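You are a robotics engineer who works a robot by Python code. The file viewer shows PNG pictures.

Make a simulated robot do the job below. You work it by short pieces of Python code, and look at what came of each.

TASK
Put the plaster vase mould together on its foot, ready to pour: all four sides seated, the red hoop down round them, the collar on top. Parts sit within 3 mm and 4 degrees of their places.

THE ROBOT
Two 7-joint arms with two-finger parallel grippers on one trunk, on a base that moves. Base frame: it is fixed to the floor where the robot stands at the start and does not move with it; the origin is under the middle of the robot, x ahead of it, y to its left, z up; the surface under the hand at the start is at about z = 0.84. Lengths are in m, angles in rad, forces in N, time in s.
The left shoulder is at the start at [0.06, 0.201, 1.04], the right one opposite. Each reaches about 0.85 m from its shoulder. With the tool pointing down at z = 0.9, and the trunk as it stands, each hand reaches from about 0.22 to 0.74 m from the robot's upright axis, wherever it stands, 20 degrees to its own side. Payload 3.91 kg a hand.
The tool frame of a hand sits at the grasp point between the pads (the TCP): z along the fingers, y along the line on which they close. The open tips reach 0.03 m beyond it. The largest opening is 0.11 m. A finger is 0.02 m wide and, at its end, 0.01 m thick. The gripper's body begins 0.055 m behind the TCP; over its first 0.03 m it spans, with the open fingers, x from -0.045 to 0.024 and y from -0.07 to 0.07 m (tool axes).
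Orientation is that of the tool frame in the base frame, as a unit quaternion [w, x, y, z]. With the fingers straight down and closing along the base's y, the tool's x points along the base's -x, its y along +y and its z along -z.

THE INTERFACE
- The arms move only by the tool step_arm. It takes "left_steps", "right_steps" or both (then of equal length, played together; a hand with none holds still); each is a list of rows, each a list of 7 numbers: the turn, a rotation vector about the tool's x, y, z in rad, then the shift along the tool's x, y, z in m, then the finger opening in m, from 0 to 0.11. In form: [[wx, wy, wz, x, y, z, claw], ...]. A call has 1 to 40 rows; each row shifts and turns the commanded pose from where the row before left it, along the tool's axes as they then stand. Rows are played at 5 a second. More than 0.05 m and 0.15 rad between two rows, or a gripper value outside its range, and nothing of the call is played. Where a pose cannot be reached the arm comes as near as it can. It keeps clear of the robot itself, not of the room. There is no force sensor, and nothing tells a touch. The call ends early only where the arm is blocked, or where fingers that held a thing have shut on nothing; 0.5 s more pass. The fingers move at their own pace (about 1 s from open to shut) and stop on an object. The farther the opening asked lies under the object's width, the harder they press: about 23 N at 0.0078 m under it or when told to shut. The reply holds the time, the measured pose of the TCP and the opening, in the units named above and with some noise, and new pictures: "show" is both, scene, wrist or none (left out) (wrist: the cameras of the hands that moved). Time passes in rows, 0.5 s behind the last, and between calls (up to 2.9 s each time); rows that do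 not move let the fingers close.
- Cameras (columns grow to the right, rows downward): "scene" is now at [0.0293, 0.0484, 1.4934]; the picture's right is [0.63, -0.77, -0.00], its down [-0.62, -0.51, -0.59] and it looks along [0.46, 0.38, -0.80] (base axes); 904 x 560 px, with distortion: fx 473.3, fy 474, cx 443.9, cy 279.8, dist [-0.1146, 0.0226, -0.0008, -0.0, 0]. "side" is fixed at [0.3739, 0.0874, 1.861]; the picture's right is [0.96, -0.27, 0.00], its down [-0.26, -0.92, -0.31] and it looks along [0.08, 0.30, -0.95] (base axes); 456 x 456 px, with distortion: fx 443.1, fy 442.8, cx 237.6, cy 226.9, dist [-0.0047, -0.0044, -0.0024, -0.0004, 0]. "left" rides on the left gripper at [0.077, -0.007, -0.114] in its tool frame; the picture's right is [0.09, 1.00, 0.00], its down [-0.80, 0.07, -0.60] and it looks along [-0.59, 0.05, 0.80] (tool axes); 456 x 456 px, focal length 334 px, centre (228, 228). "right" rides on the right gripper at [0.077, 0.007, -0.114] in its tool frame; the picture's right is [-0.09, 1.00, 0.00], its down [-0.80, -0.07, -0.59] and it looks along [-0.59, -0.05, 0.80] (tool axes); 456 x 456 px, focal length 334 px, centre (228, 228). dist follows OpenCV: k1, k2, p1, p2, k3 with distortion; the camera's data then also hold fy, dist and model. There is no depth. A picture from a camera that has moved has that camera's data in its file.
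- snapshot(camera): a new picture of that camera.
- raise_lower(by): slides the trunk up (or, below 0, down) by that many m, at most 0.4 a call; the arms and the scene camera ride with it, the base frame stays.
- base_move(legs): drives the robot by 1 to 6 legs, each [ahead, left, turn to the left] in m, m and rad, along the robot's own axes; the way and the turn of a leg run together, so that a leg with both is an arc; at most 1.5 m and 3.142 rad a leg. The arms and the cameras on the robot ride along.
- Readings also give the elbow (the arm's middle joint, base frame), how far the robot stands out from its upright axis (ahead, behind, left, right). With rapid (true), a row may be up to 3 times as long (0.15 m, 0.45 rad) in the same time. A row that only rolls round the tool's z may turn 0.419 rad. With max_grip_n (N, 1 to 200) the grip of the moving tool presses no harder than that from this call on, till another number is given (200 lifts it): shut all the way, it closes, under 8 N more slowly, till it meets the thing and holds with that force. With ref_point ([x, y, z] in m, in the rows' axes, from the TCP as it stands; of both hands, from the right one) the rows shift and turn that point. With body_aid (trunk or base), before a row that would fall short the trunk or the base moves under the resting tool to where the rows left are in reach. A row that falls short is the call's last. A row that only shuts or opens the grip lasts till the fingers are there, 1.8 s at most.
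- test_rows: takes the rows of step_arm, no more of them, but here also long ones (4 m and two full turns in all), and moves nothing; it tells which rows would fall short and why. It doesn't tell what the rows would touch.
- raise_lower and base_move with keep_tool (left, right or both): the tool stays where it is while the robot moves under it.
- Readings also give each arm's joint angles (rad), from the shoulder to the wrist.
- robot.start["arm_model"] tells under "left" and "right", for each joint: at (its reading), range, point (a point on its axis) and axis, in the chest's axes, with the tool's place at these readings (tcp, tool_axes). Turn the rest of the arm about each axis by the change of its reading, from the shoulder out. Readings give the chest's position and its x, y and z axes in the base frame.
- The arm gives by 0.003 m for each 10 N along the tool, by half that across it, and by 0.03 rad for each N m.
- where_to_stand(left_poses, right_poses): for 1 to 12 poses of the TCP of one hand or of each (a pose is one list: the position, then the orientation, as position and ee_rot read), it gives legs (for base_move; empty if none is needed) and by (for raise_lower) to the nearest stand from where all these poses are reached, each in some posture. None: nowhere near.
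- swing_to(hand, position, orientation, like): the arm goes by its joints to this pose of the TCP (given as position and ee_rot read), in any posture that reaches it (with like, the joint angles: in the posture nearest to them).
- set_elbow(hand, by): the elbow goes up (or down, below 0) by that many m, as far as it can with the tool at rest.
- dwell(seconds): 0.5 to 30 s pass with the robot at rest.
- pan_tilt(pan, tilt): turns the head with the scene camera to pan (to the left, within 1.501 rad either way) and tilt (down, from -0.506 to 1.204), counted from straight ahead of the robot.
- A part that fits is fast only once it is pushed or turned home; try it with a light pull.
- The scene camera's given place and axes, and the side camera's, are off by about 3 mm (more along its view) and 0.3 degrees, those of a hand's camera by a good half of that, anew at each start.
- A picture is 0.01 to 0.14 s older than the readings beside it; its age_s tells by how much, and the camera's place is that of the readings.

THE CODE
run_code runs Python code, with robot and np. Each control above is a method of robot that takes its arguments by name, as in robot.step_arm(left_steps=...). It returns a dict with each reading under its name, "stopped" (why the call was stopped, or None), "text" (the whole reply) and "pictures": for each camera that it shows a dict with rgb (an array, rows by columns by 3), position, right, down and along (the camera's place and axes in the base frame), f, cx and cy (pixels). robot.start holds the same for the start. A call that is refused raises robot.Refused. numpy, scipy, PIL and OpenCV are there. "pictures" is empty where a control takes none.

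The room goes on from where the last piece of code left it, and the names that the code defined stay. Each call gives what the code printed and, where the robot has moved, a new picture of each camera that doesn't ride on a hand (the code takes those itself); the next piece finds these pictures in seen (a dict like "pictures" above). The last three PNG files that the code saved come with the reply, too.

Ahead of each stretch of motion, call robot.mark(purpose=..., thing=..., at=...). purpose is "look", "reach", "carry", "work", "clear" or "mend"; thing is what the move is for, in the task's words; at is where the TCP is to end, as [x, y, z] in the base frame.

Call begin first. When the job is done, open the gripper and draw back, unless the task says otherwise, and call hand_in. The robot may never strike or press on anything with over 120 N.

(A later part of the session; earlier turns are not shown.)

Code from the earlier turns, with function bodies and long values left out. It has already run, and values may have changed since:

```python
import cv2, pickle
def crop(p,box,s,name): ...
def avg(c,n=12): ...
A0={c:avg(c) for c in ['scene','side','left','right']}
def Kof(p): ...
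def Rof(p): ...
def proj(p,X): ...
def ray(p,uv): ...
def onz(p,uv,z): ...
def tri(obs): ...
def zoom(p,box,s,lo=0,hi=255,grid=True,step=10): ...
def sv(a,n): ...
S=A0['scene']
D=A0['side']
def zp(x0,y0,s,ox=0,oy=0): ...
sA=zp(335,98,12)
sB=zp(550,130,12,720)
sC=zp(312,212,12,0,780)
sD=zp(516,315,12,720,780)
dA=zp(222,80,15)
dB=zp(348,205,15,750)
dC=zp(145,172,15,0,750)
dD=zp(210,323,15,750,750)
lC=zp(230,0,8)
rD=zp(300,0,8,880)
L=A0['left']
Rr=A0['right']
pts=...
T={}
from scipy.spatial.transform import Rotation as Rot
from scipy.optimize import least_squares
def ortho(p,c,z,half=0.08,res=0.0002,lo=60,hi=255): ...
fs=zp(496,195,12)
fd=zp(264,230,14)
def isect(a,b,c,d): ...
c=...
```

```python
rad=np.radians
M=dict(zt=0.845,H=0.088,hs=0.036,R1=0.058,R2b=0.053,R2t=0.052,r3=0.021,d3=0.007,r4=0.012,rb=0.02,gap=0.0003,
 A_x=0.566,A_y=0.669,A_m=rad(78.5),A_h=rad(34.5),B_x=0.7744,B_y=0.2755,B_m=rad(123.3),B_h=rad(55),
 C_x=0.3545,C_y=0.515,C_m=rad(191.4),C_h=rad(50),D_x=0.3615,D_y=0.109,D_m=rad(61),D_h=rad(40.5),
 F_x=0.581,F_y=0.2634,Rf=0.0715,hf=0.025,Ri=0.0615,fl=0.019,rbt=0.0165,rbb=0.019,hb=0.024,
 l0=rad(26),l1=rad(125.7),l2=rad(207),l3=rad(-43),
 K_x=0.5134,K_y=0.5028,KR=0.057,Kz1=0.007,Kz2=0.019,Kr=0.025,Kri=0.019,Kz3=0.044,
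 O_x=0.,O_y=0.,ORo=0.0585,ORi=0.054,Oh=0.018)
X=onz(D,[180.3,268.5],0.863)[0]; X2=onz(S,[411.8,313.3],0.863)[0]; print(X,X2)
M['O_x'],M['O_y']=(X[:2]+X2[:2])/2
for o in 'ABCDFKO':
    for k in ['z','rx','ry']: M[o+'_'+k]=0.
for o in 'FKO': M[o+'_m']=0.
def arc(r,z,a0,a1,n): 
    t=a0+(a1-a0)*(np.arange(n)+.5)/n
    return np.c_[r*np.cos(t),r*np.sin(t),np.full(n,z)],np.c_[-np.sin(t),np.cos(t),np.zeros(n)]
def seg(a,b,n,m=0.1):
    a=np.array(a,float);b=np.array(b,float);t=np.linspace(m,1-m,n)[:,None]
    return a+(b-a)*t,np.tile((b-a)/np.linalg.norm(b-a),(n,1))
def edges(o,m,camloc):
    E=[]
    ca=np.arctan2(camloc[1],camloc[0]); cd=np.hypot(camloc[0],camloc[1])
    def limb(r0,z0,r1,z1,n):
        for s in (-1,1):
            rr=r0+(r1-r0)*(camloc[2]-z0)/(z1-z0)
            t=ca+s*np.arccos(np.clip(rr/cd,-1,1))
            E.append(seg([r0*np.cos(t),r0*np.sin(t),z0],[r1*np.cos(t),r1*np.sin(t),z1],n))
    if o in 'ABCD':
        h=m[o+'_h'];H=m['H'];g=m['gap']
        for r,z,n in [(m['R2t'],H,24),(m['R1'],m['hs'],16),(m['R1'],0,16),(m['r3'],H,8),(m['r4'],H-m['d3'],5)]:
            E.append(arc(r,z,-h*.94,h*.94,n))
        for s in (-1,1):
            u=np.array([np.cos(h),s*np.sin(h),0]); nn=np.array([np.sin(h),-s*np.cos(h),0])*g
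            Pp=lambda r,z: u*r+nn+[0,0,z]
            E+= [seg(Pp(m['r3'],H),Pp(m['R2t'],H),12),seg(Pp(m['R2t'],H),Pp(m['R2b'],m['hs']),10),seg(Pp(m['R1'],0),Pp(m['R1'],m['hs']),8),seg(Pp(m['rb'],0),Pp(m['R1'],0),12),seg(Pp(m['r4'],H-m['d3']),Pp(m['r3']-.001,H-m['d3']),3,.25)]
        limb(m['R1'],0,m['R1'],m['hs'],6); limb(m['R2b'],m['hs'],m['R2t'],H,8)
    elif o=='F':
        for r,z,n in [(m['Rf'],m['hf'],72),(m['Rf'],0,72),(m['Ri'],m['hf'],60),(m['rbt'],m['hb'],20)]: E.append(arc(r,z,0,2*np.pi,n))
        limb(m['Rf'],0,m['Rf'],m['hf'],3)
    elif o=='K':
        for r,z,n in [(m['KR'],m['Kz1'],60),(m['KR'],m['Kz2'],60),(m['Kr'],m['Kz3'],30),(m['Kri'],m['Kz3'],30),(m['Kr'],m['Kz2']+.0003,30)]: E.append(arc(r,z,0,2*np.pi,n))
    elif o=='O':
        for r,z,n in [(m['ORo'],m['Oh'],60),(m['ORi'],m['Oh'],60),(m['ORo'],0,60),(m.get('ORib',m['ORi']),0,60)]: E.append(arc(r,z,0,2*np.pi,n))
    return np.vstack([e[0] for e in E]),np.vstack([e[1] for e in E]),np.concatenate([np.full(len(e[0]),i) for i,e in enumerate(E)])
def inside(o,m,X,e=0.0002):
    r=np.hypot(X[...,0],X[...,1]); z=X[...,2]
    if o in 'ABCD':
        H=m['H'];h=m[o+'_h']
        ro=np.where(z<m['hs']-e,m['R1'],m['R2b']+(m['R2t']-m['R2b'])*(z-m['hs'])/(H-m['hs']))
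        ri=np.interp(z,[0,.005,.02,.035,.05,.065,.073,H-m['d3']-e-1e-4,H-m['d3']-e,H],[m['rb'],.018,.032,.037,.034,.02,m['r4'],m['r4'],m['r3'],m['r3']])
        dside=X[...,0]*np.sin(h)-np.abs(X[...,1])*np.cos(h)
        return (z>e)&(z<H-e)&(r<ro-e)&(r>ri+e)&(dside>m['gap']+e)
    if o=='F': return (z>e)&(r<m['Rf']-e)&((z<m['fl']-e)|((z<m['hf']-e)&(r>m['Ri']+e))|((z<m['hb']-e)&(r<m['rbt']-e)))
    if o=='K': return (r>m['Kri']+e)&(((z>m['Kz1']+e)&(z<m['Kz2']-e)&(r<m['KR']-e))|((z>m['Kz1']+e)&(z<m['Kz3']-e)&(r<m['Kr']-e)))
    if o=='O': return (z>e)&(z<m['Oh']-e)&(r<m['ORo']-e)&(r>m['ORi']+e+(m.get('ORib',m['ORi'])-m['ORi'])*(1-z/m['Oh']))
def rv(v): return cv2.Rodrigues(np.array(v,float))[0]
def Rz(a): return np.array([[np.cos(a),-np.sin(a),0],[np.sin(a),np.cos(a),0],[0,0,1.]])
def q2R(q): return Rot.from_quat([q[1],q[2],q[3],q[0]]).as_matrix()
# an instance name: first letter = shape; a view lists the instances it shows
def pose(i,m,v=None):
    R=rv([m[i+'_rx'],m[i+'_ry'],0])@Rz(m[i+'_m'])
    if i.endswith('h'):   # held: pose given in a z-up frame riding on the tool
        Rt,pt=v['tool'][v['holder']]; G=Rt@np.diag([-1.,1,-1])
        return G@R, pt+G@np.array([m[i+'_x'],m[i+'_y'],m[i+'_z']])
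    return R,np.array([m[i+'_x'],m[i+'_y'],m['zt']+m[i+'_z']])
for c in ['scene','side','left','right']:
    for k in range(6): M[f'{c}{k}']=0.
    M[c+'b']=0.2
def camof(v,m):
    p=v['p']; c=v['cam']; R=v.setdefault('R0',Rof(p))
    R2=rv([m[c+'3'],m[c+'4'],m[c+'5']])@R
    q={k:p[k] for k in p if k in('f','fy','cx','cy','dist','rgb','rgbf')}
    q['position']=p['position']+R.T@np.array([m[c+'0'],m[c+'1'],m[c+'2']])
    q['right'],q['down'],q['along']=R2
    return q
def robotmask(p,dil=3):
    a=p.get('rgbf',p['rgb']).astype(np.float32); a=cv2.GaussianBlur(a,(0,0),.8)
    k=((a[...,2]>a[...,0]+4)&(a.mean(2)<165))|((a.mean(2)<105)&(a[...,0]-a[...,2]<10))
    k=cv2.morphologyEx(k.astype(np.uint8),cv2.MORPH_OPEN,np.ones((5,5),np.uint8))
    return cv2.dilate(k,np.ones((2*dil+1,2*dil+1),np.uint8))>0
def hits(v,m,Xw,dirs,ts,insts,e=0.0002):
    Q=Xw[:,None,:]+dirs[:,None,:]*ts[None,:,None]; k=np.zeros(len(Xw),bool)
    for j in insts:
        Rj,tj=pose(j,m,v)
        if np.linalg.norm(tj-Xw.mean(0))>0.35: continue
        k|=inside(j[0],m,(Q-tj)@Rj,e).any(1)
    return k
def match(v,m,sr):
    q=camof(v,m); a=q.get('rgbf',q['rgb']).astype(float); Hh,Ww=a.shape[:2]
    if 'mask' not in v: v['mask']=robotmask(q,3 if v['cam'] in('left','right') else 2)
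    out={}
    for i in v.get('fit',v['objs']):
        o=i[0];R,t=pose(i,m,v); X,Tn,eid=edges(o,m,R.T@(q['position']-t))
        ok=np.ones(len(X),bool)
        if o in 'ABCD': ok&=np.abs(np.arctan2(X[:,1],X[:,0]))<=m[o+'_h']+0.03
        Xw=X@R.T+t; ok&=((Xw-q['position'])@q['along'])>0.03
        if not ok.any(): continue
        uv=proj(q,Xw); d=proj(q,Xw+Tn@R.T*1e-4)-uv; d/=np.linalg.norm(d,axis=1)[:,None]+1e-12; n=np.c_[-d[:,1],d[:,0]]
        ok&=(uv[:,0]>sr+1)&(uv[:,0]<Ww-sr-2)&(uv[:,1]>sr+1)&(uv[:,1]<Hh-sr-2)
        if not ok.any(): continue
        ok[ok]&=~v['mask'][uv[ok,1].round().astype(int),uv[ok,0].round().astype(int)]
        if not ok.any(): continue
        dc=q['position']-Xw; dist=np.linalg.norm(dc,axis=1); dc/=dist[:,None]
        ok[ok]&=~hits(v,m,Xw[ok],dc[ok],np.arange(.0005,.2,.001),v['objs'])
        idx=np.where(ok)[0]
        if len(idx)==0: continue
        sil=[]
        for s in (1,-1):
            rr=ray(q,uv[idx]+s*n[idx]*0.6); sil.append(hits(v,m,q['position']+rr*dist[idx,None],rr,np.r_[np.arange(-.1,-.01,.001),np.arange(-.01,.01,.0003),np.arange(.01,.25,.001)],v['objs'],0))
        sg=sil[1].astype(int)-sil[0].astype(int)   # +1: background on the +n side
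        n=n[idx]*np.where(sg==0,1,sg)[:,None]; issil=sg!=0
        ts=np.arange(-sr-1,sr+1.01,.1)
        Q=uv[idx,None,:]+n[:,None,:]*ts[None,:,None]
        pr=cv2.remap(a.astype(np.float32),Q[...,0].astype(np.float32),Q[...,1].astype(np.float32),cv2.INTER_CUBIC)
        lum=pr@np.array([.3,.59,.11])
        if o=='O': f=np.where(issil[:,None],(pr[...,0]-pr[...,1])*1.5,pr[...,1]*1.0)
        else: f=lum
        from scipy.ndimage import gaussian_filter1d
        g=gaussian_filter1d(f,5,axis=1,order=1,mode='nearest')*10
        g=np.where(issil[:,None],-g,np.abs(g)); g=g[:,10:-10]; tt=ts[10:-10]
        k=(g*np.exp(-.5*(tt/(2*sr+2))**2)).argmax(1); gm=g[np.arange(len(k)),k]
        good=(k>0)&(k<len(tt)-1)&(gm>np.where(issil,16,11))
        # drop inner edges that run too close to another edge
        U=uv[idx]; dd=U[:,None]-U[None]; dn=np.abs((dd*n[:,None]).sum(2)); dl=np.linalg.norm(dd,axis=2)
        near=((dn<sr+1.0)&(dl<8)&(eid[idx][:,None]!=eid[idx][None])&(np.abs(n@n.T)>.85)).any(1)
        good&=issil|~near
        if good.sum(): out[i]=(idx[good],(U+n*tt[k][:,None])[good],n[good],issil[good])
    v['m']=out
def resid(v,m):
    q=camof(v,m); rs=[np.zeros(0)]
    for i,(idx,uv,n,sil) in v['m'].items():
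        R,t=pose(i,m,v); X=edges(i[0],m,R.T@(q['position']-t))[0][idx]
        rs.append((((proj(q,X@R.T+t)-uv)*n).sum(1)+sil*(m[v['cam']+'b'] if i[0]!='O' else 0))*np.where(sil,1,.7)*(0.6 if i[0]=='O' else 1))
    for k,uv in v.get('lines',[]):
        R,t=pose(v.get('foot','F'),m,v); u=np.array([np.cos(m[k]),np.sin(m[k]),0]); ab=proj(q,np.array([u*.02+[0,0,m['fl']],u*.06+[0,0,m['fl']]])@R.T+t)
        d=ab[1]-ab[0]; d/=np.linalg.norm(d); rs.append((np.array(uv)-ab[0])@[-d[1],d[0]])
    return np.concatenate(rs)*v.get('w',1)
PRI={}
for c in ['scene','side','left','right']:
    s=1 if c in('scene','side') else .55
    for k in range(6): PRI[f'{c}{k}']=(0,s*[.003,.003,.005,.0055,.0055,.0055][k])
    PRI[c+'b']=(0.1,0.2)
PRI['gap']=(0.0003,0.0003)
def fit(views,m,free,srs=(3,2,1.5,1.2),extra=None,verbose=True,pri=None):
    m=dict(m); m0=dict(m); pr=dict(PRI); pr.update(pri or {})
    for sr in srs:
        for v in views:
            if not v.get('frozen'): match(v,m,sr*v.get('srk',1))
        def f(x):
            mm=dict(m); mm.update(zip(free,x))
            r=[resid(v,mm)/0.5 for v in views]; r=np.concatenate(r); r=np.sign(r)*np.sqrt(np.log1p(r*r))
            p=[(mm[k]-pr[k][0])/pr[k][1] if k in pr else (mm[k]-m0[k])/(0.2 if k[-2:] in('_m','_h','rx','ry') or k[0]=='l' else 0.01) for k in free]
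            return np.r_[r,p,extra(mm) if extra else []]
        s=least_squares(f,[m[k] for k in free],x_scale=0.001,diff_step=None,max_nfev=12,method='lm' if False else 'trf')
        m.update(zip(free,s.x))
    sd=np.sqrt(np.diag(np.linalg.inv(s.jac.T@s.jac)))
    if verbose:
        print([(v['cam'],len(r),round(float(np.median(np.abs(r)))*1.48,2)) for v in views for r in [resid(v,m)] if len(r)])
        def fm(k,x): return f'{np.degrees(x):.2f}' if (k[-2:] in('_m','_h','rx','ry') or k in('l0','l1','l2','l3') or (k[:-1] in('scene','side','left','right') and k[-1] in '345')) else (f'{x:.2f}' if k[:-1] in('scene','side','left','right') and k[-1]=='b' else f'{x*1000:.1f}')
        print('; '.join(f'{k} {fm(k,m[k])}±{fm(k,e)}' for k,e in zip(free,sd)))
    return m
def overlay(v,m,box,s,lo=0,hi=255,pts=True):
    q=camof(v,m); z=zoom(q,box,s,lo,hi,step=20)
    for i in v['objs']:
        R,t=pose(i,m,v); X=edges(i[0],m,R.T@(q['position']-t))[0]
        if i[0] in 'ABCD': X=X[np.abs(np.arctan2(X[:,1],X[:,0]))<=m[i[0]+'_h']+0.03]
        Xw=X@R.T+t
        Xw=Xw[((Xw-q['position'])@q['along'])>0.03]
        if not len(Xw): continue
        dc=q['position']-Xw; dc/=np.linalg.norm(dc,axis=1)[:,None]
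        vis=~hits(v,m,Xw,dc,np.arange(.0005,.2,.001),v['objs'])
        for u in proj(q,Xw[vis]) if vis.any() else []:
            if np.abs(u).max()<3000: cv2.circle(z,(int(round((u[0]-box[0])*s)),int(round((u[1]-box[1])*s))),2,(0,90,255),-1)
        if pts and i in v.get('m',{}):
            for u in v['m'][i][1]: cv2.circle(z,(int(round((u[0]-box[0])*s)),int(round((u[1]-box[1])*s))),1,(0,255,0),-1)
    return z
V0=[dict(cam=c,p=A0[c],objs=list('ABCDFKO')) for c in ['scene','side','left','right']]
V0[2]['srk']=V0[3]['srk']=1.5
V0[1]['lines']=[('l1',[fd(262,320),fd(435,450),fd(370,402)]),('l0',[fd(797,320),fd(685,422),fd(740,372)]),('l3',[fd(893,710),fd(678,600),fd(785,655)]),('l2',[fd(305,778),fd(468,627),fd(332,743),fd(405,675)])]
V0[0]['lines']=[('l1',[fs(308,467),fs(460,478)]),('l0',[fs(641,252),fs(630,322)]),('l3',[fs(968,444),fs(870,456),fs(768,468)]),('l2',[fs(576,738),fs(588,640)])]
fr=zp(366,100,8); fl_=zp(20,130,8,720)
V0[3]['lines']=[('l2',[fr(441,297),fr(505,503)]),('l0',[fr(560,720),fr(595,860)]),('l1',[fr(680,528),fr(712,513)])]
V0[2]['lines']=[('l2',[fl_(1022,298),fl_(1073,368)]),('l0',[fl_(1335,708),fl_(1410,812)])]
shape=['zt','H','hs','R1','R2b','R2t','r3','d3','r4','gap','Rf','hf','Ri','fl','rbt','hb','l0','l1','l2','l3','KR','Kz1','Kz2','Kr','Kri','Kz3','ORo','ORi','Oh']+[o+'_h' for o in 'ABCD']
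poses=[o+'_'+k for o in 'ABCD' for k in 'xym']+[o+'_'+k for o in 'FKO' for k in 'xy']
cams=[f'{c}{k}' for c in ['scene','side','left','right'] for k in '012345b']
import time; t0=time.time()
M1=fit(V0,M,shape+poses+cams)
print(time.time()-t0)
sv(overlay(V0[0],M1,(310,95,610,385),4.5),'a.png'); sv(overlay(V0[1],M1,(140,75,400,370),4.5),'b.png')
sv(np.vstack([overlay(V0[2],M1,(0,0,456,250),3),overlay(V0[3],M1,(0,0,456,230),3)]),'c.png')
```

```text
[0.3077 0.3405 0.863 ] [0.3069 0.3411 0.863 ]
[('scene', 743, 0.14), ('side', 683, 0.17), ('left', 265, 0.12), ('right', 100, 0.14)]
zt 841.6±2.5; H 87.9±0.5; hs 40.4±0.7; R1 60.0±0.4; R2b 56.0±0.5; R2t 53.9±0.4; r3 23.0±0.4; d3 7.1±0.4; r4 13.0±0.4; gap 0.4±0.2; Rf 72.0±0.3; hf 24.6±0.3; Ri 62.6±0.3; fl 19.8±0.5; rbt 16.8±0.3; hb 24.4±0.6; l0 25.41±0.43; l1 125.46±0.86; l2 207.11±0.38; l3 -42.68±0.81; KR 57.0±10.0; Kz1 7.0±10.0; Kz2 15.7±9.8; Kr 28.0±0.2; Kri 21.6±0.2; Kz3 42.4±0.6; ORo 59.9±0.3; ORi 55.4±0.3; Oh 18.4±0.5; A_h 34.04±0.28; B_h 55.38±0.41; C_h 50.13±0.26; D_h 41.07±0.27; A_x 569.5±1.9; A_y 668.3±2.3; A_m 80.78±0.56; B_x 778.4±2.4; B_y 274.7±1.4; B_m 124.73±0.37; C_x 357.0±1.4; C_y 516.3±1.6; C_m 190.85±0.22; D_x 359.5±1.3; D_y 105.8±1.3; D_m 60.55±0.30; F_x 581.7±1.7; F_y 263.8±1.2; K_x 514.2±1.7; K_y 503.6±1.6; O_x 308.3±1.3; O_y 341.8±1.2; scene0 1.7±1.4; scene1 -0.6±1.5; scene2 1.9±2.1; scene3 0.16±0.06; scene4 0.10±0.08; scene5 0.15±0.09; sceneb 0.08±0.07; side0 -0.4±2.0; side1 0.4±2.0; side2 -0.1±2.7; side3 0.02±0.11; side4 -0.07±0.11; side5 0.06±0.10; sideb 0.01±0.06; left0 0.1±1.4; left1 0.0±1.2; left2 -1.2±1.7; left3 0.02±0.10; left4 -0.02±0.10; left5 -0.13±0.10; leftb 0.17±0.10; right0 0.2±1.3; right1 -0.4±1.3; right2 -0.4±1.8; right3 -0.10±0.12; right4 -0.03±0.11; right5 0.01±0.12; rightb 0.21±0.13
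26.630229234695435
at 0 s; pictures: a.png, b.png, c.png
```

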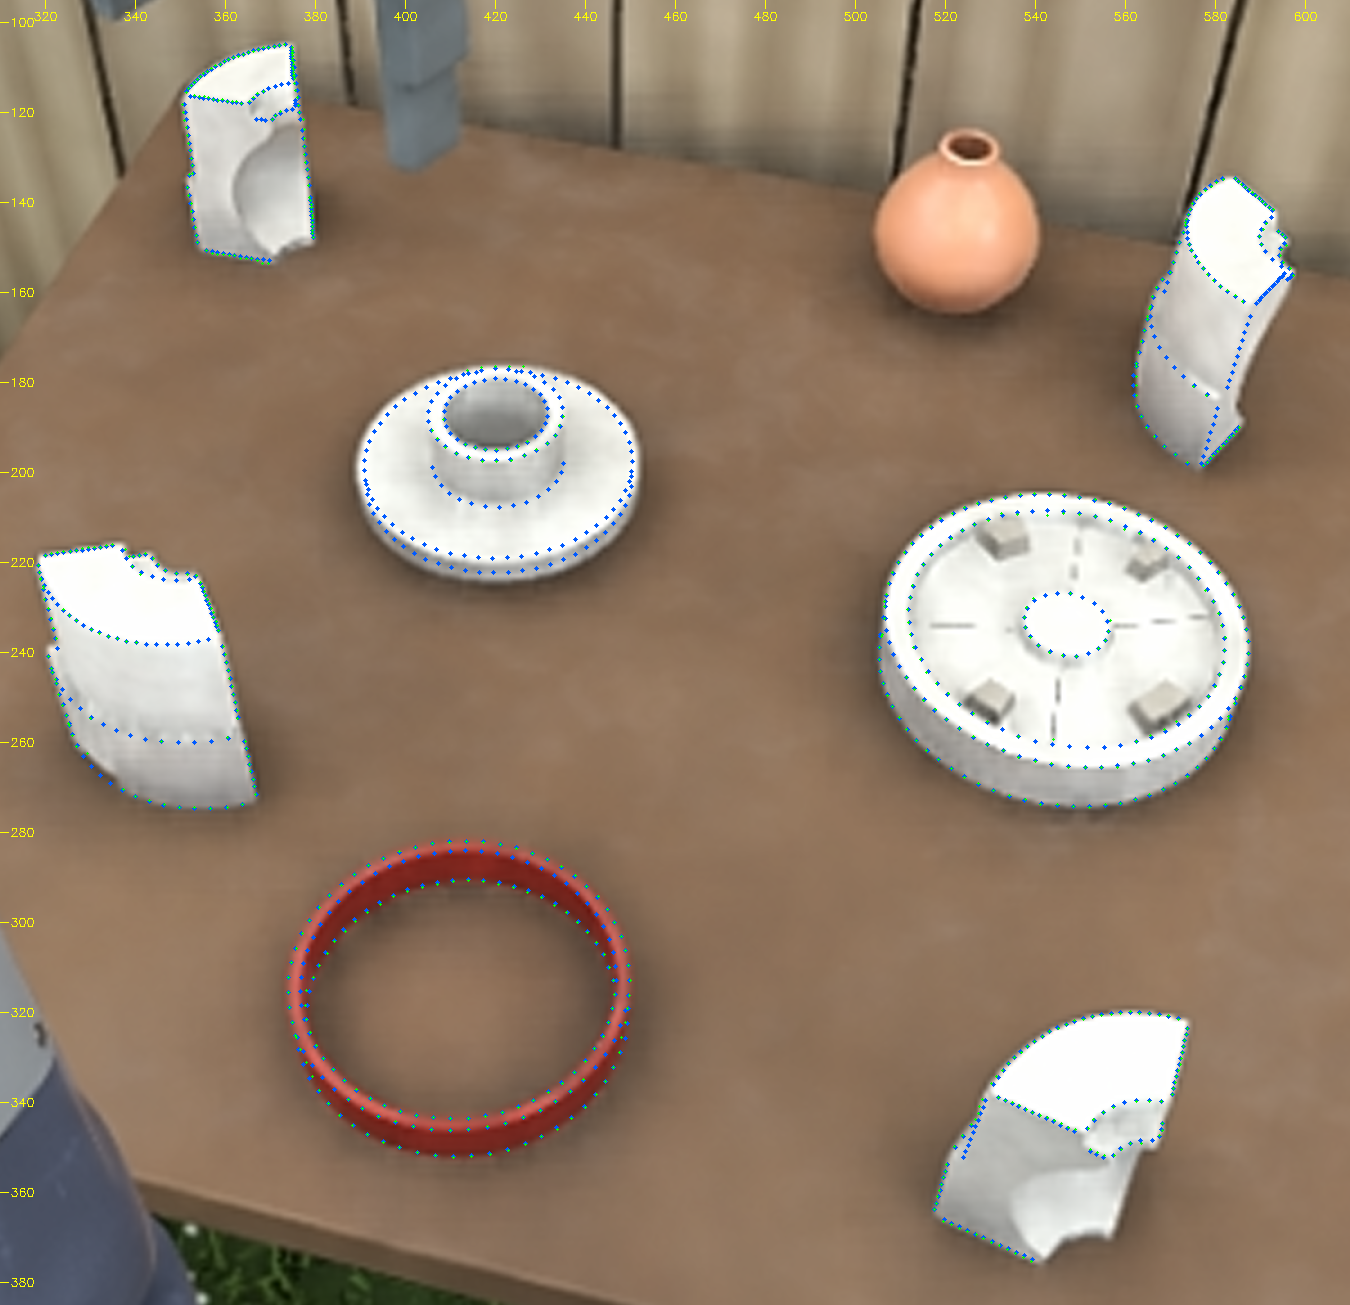

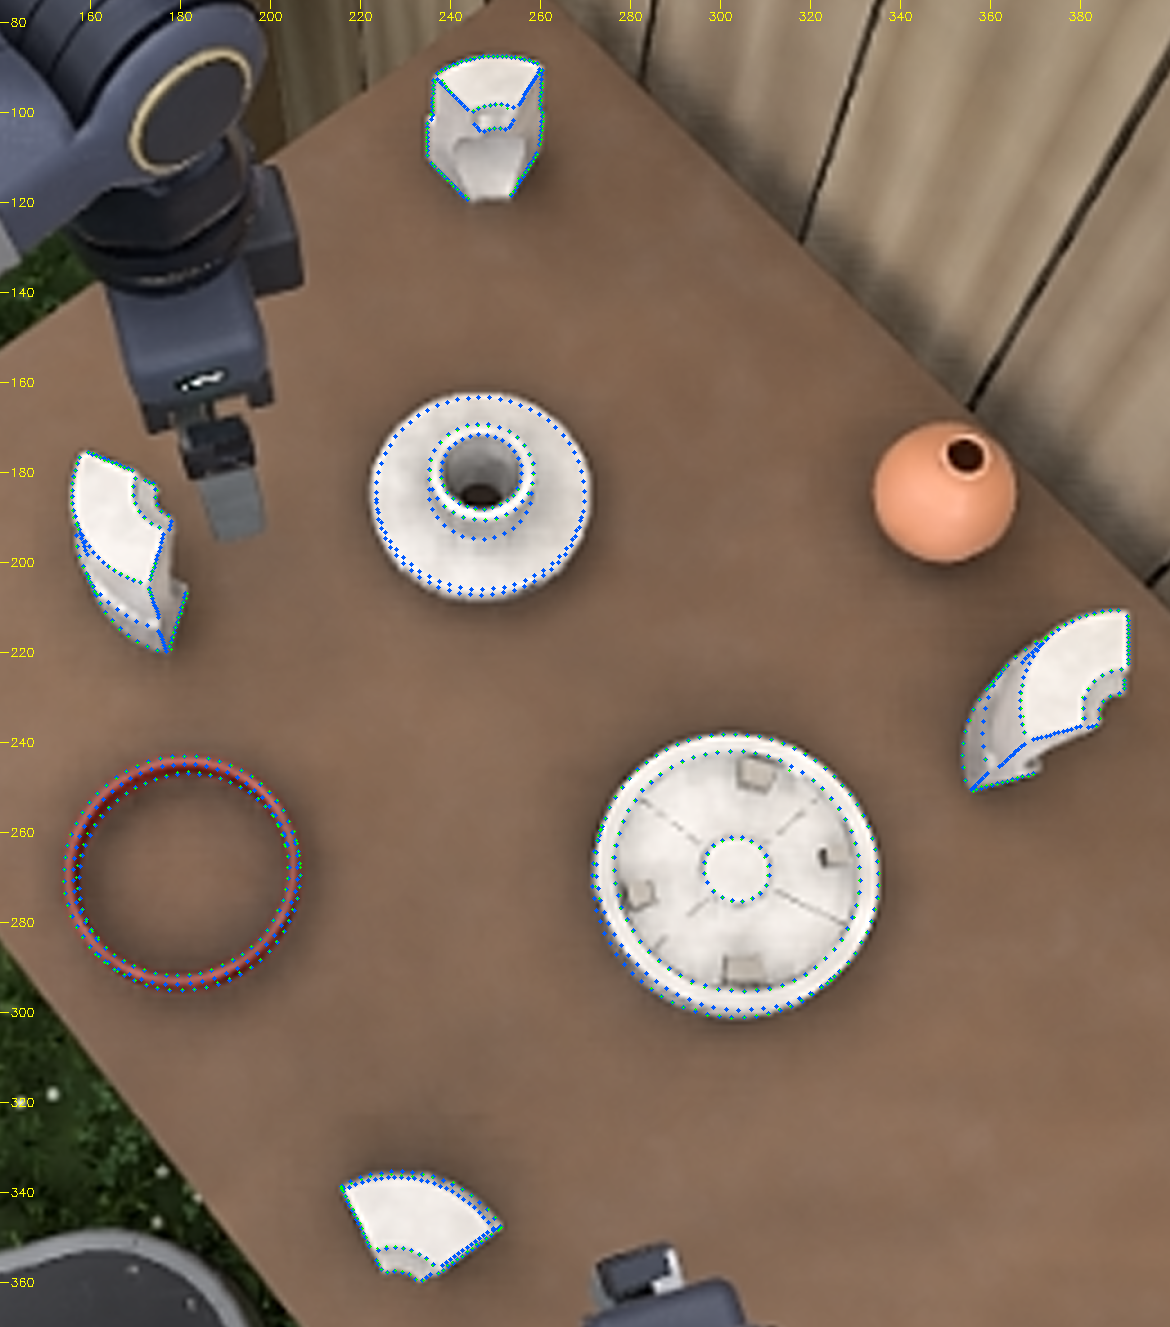

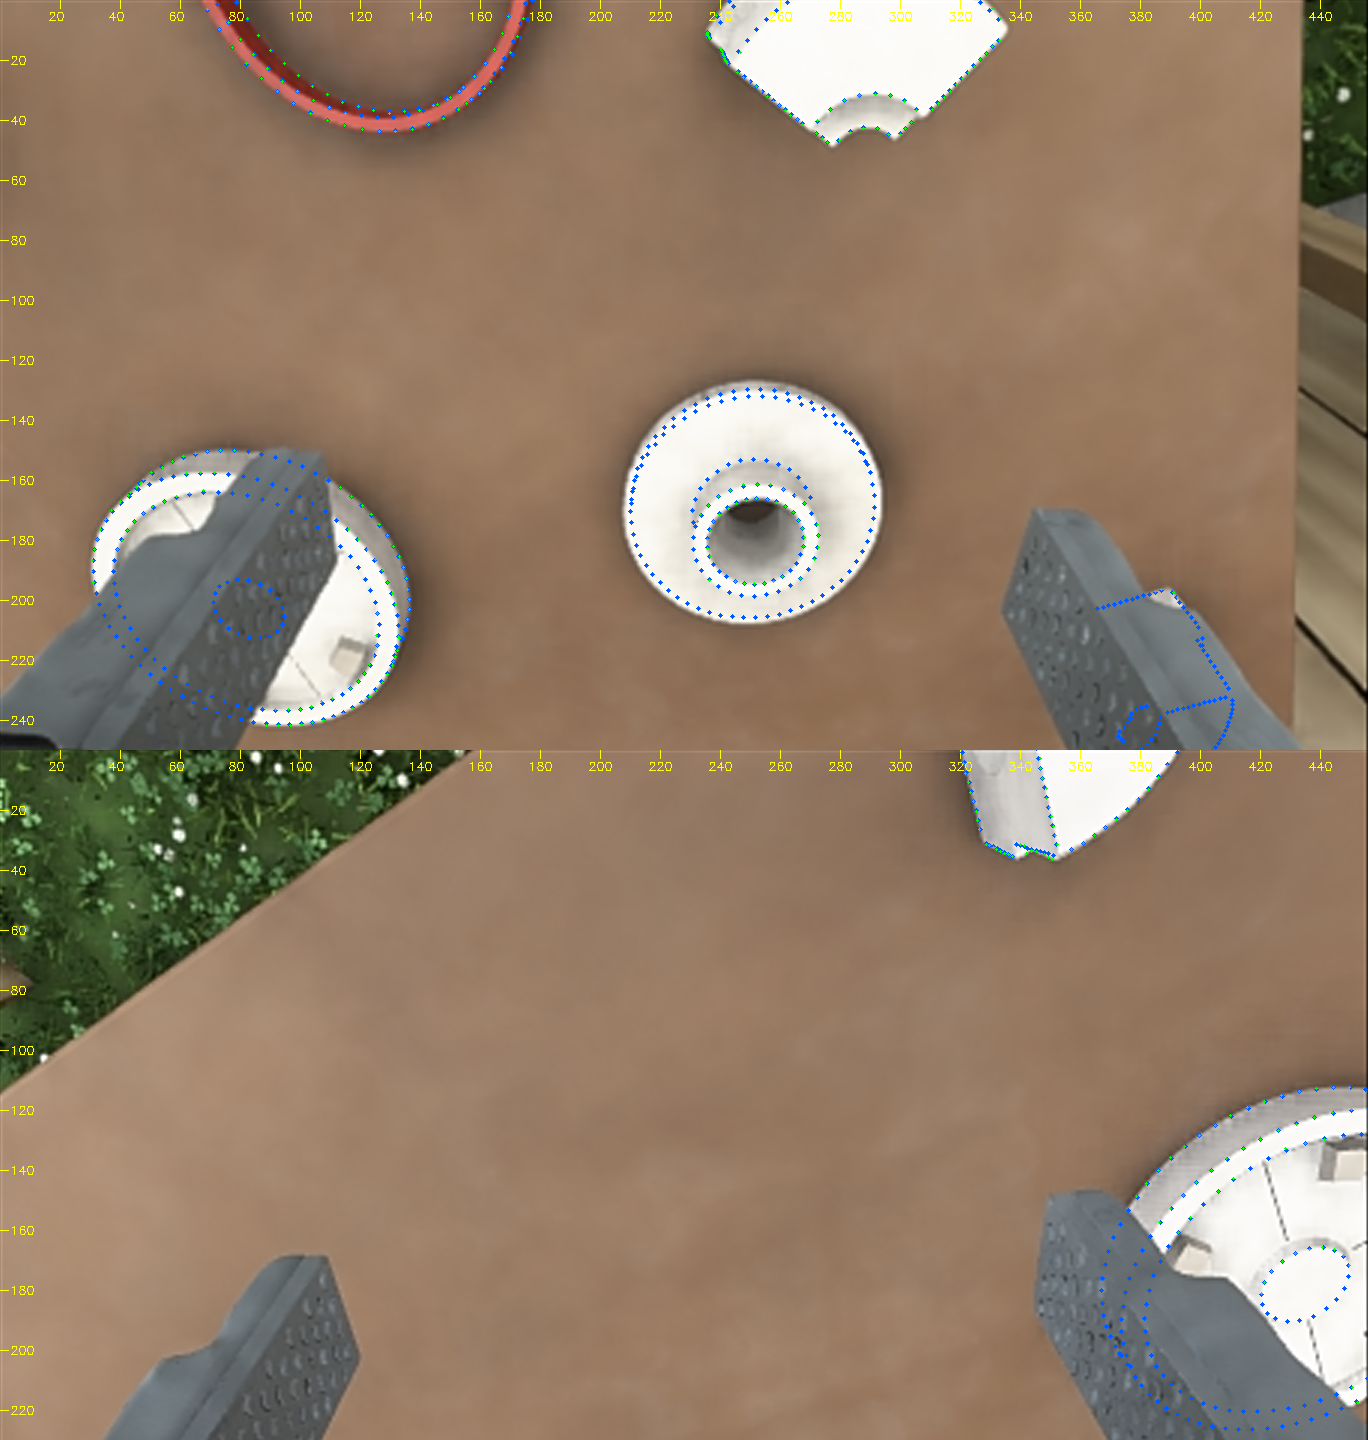

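```python
M1['KR']=0.0605; M1['Kz2']=0.016; M1['Kz1']=0.006
M1=fit(V0,M1,['KR','Kz1','Kz2','Kr','Kri','Kz3','K_x','K_y'],srs=(2,1.2))
Sc,Dc,Lc,Rc=[camof(v,M1) for v in V0]
zt=M1['zt']
tb=onz(Dc,[[257.5,71],[76,200],[455,264],[216,384]],zt); print('table',tb)
dfar=(tb[2]-tb[0])[:2]; dfar/=np.linalg.norm(dfar); nT=np.array([-dfar[1],dfar[0]]); print('normal',nT,np.degrees(np.arctan2(nT[1],nT[0])),'far',tb[0,:2]@nT,'near',tb[1,:2]@nT,tb[3,:2]@nT)
print('vase',tri([(Sc,np.array([525.5,128])),(Dc,np.array([354.5,176]))]))
# fence plank gaps: vertical lines -> azimuth lines in xy; list where they cross candidate planes
for dist in [0.0,0.03,0.06,0.09,0.12,0.15]:
    row=[]
    for c,us in [(Sc,[[447,60],[516,60],[596,60],[676,60],[385,90]]),(Dc,[[286,40],[336,60],[399,90],[440,160]])]:
        d=ray(c,us)[:,:2]; t=(tb[0,:2]@nT+dist-c['position'][:2]@nT)/(d@nT)
        row.append(((c['position'][:2]+d*t[:,None])@dfar).round(3))
    print(dist,row)
# cavity profile on the flat faces
def facepic(c,o,s,m,res=0.0001):
    R,t=pose(o,m); h=m[o+'_h']; u=R@np.array([np.cos(h),s*np.sin(h),0])
    r,z=np.meshgrid(np.arange(0,.07,res),np.arange(.095,-.005,-res))
    uv=proj(c,t+r.reshape(-1,1)*u+z.reshape(-1,1)*np.array([0,0,1])).astype(np.float32)
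    a=cv2.remap(c['rgbf'].astype(np.float32),uv[:,0].reshape(r.shape),uv[:,1].reshape(r.shape),cv2.INTER_CUBIC)
    a=np.ascontiguousarray(np.clip((a-60)/195*255,0,255).astype(np.uint8))
    for k in range(0,95,10): cv2.putText(a,'-%d'%k,(0,int((.095-k/1000)/res)+4),0,.5,(255,255,0),1)
    for k in range(10,70,10): cv2.putText(a,'|%d'%k,(int(k/1000/res),14),0,.5,(255,255,0),1)
    return a
sv(np.hstack([facepic(Sc,'A',1,M1),facepic(Sc,'D',1,M1)]),'a.png')
# finger outline in the tool frame
st=robot.snapshot(camera='left'); print(st.keys())
Rt=q2R(robot.start['left_ee_rot']); pt=np.array(robot.start['left_position'])
for nm,u,x in [('tipR in',(1380,156),.01),('tipR out',(1450,162),.01),('stepR0',(1528,273),.01),('stepR1',(1592,295),.01),('baseR',(1820,590),.01),('baseR in',(1635,578),.01),('tipR far',(1335,292),-.01),('tipL in',(432,85),.01),('tipL out',(352,80),.01),('stepL0',(268,187),.01),('stepL1',(195,196),.01),('tipL far',(449,225),-.01),('baseL in',(148,485),.01)]:
    d=Rt.T@ray(Lc,[u[0]/4,130+u[1]/4])[0]; o=Rt.T@(Lc['position']-pt); print(nm,(o+d*(x-o[0])/d[0])*1000)
sv(zoom(D,(200,330,380,456),7,0,200,step=20),'b.png')
```

```text
[('scene', 828, 0.13), ('side', 749, 0.17), ('left', 341, 0.13), ('right', 97, 0.13)]
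KR 59.9±0.1; Kz1 5.2±0.4; Kz2 15.8±0.3; Kr 27.9±0.2; Kri 21.6±0.2; Kz3 42.2±0.4; K_x 514.4±0.2; K_y 503.7±0.1
table [[0.6372 0.8252 0.8416]
 [0.0989 0.5818 0.8416]
 [0.9344 0.1809 0.8416]
 [0.3227 0.074  0.8416]]
normal [0.908  0.4189] 24.76809908613423 far 0.9242526291721711 near 0.3335234726873308 0.324035972250158
vase (array([0.7539, 0.4311, 0.9166]), [array([-0.18, -0.08]), array([0.1 , 0.14])])
0.0 [array([-0.254, -0.116,  0.032,  0.171, -0.394]), array([-0.397, -0.255, -0.106,  0.035])]
0.03 [array([-0.262, -0.119,  0.034,  0.178, -0.407]), array([-0.423, -0.273, -0.116,  0.033])]
0.06 [array([-0.269, -0.122,  0.036,  0.185, -0.419]), array([-0.449, -0.291, -0.126,  0.031])]
0.09 [array([-0.277, -0.125,  0.038,  0.192, -0.432]), array([-0.475, -0.309, -0.136,  0.028])]
0.12 [array([-0.285, -0.128,  0.04 ,  0.199, -0.444]), array([-0.501, -0.328, -0.146,  0.026])]
0.15 [array([-0.292, -0.131,  0.043,  0.205, -0.457]), array([-0.527, -0.346, -0.156,  0.024])]
dict_keys(['stopped', 'text', 'taken', 'pictures'])
tipR in [10.     57.5553 34.6021]
tipR out [10.    66.336 34.437]
stepR0 [10.     66.192   8.2795]
stepR1 [10.     71.7302  4.5969]
baseR [ 10.      71.8921 -38.9839]
baseR in [ 10.      56.7575 -38.9043]
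tipR far [-10.      57.542   34.8953]
tipL in [ 10.     -57.215   33.9344]
tipL out [ 10.    -66.395  33.611]
stepL0 [ 10.     -66.0369   7.0012]
stepL1 [ 10.     -72.084    4.1457]
tipL far [-10.     -58.1077  35.7162]
baseL in [ 10.     -57.5644 -38.6816]
at 0 s; pictures: a.png, b.png
```

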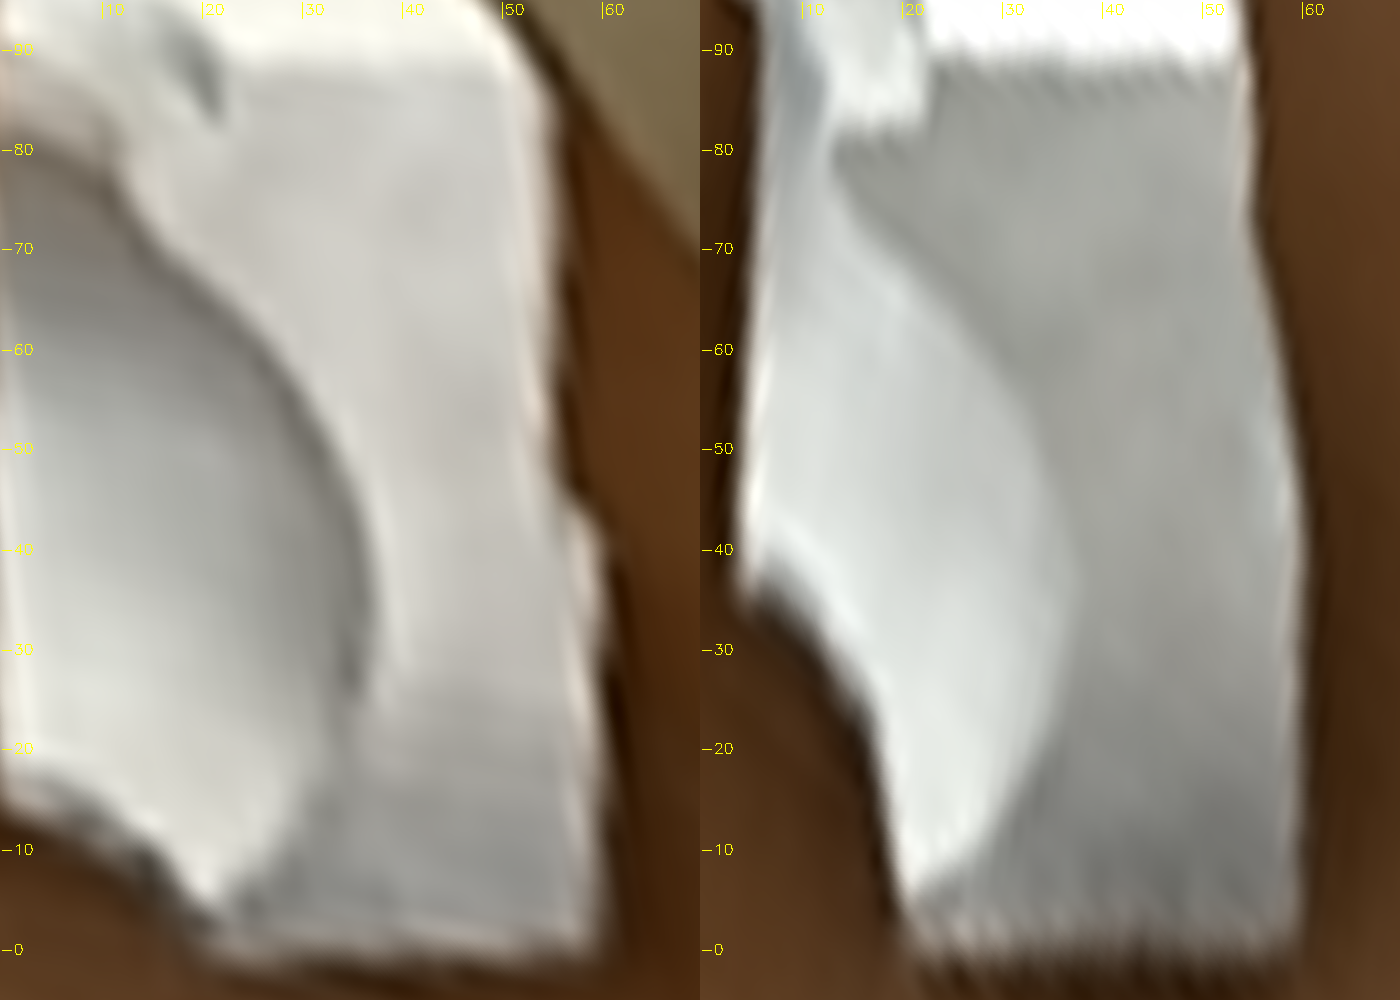

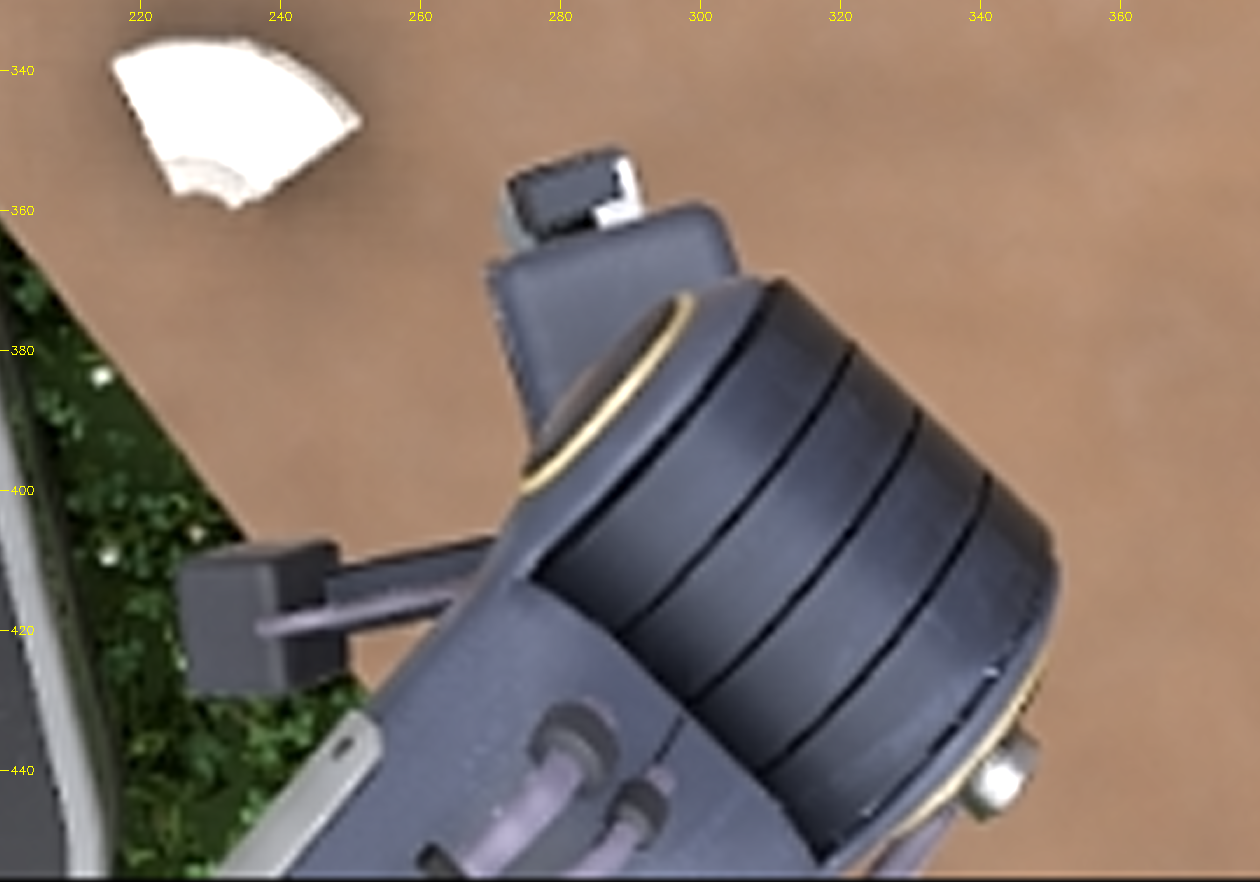

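```python
print(st['taken'],st['text'])
sv(np.vstack([np.hstack([zoom(L,(50,140,140,230),9,20,190),zoom(L,(320,150,410,240),9,20,190)]),np.hstack([zoom(Rr,(50,150,140,240),9,20,190),zoom(Rr,(320,140,410,230),9,20,190)])]),'a.png')
for h in ['left','right']:
    Rt=q2R(robot.start[h+'_ee_rot']); pt=np.array(robot.start[h+'_position'])
    print(h,robot.start[h+'_ee_rot'],Rt.T@(A0[h]['position']-pt),(Rof(A0[h])@Rt).ravel())
def Rtool(psi): return Rz(psi)@np.diag([-1.,1,-1])
def R2q(R): q=Rot.from_matrix(R).as_quat(); return [q[3],q[0],q[1],q[2]]
m=M1
slot=dict(C=(m['l0']+m['l1'])/2,D=(m['l1']+m['l2'])/2,B=(m['l2']+m['l3']+2*np.pi)/2,A=(m['l3']+m['l0'])/2)
def U(a): return np.array([np.cos(a),np.sin(a),0])
zg=m['zt']+m['H']-0.015+0.03
PP={}
for o in 'ABCD':
    PP[o]=(np.array([m[o+'_x'],m[o+'_y'],zg])+.032*U(m[o+'_m']),m[o+'_m']-np.pi/2)
    PP[o+'p']=(np.array([m['F_x'],m['F_y'],zg+.02])+.032*U(slot[o]),slot[o]-np.pi/2)
PP['O']=(np.array([m['O_x'],m['O_y'],m['zt']+.033]),0); PP['K']=(np.array([m['K_x'],m['K_y'],m['zt']+.05]),0); PP['Kp']=(np.array([m['F_x'],m['F_y'],m['zt']+.16]),0)
for k in PP: print(k,PP[k][0],np.degrees(PP[k][1]).round(1))
def ps(k,dz=0): return [float(x) for x in list(PP[k][0]+[0,0,dz])+R2q(Rtool(PP[k][1]))]
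print(robot.where_to_stand(left_poses=[ps(k) for k in ['A','Ap','C','Cp','K','Kp']]+[ps('A',.1)],right_poses=[ps(k) for k in ['B','Bp','D','Dp','O','Kp']]+[ps('B',.1)])['text'])
print(robot.where_to_stand(left_poses=[ps(k) for k in ['A','Ap','C','Cp','K','Kp','B','Bp']]+[ps('A',.1)],right_poses=[ps(k) for k in ['D','Dp','O','Kp']])['text'])
```

```text
taken
left [-0.001, -0.001, 1.0, -0.001] [ 0.0786 -0.0066 -0.1136] [ 0.0862  0.9963 -0.0009 -0.8007  0.0688 -0.5952 -0.5929  0.052   0.8036]
right [0.0, 0.001, 1.0, 0.0] [ 0.0763  0.0056 -0.115 ] [-0.0854  0.9963  0.0007 -0.8015 -0.0683 -0.5941 -0.5919 -0.0513  0.8044]
A [0.5746 0.6999 0.9446] -9.2
Ap [0.6134 0.259  0.9646] -98.6
B [0.7602 0.301  0.9446] 34.7
Bp [0.5774 0.2321 0.9646] 172.2
C [0.3256 0.5102 0.9446] 100.8
Cp [0.5898 0.2948 0.9646] -14.6
D [0.3752 0.1336 0.9446] -29.5
Dp [0.5506 0.2714 0.9646] 76.3
O [0.3083 0.3418 0.8746] 0.0
K [0.5144 0.5037 0.8916] 0.0
Kp [0.5817 0.2638 1.0016] 0.0
legs: None
by: None
legs: [[0.225, 0.225, 0.0], [0.0, 0.0, -0.524]]
by: -0.2
at 0 s; pictures: scene, side, a.png
```

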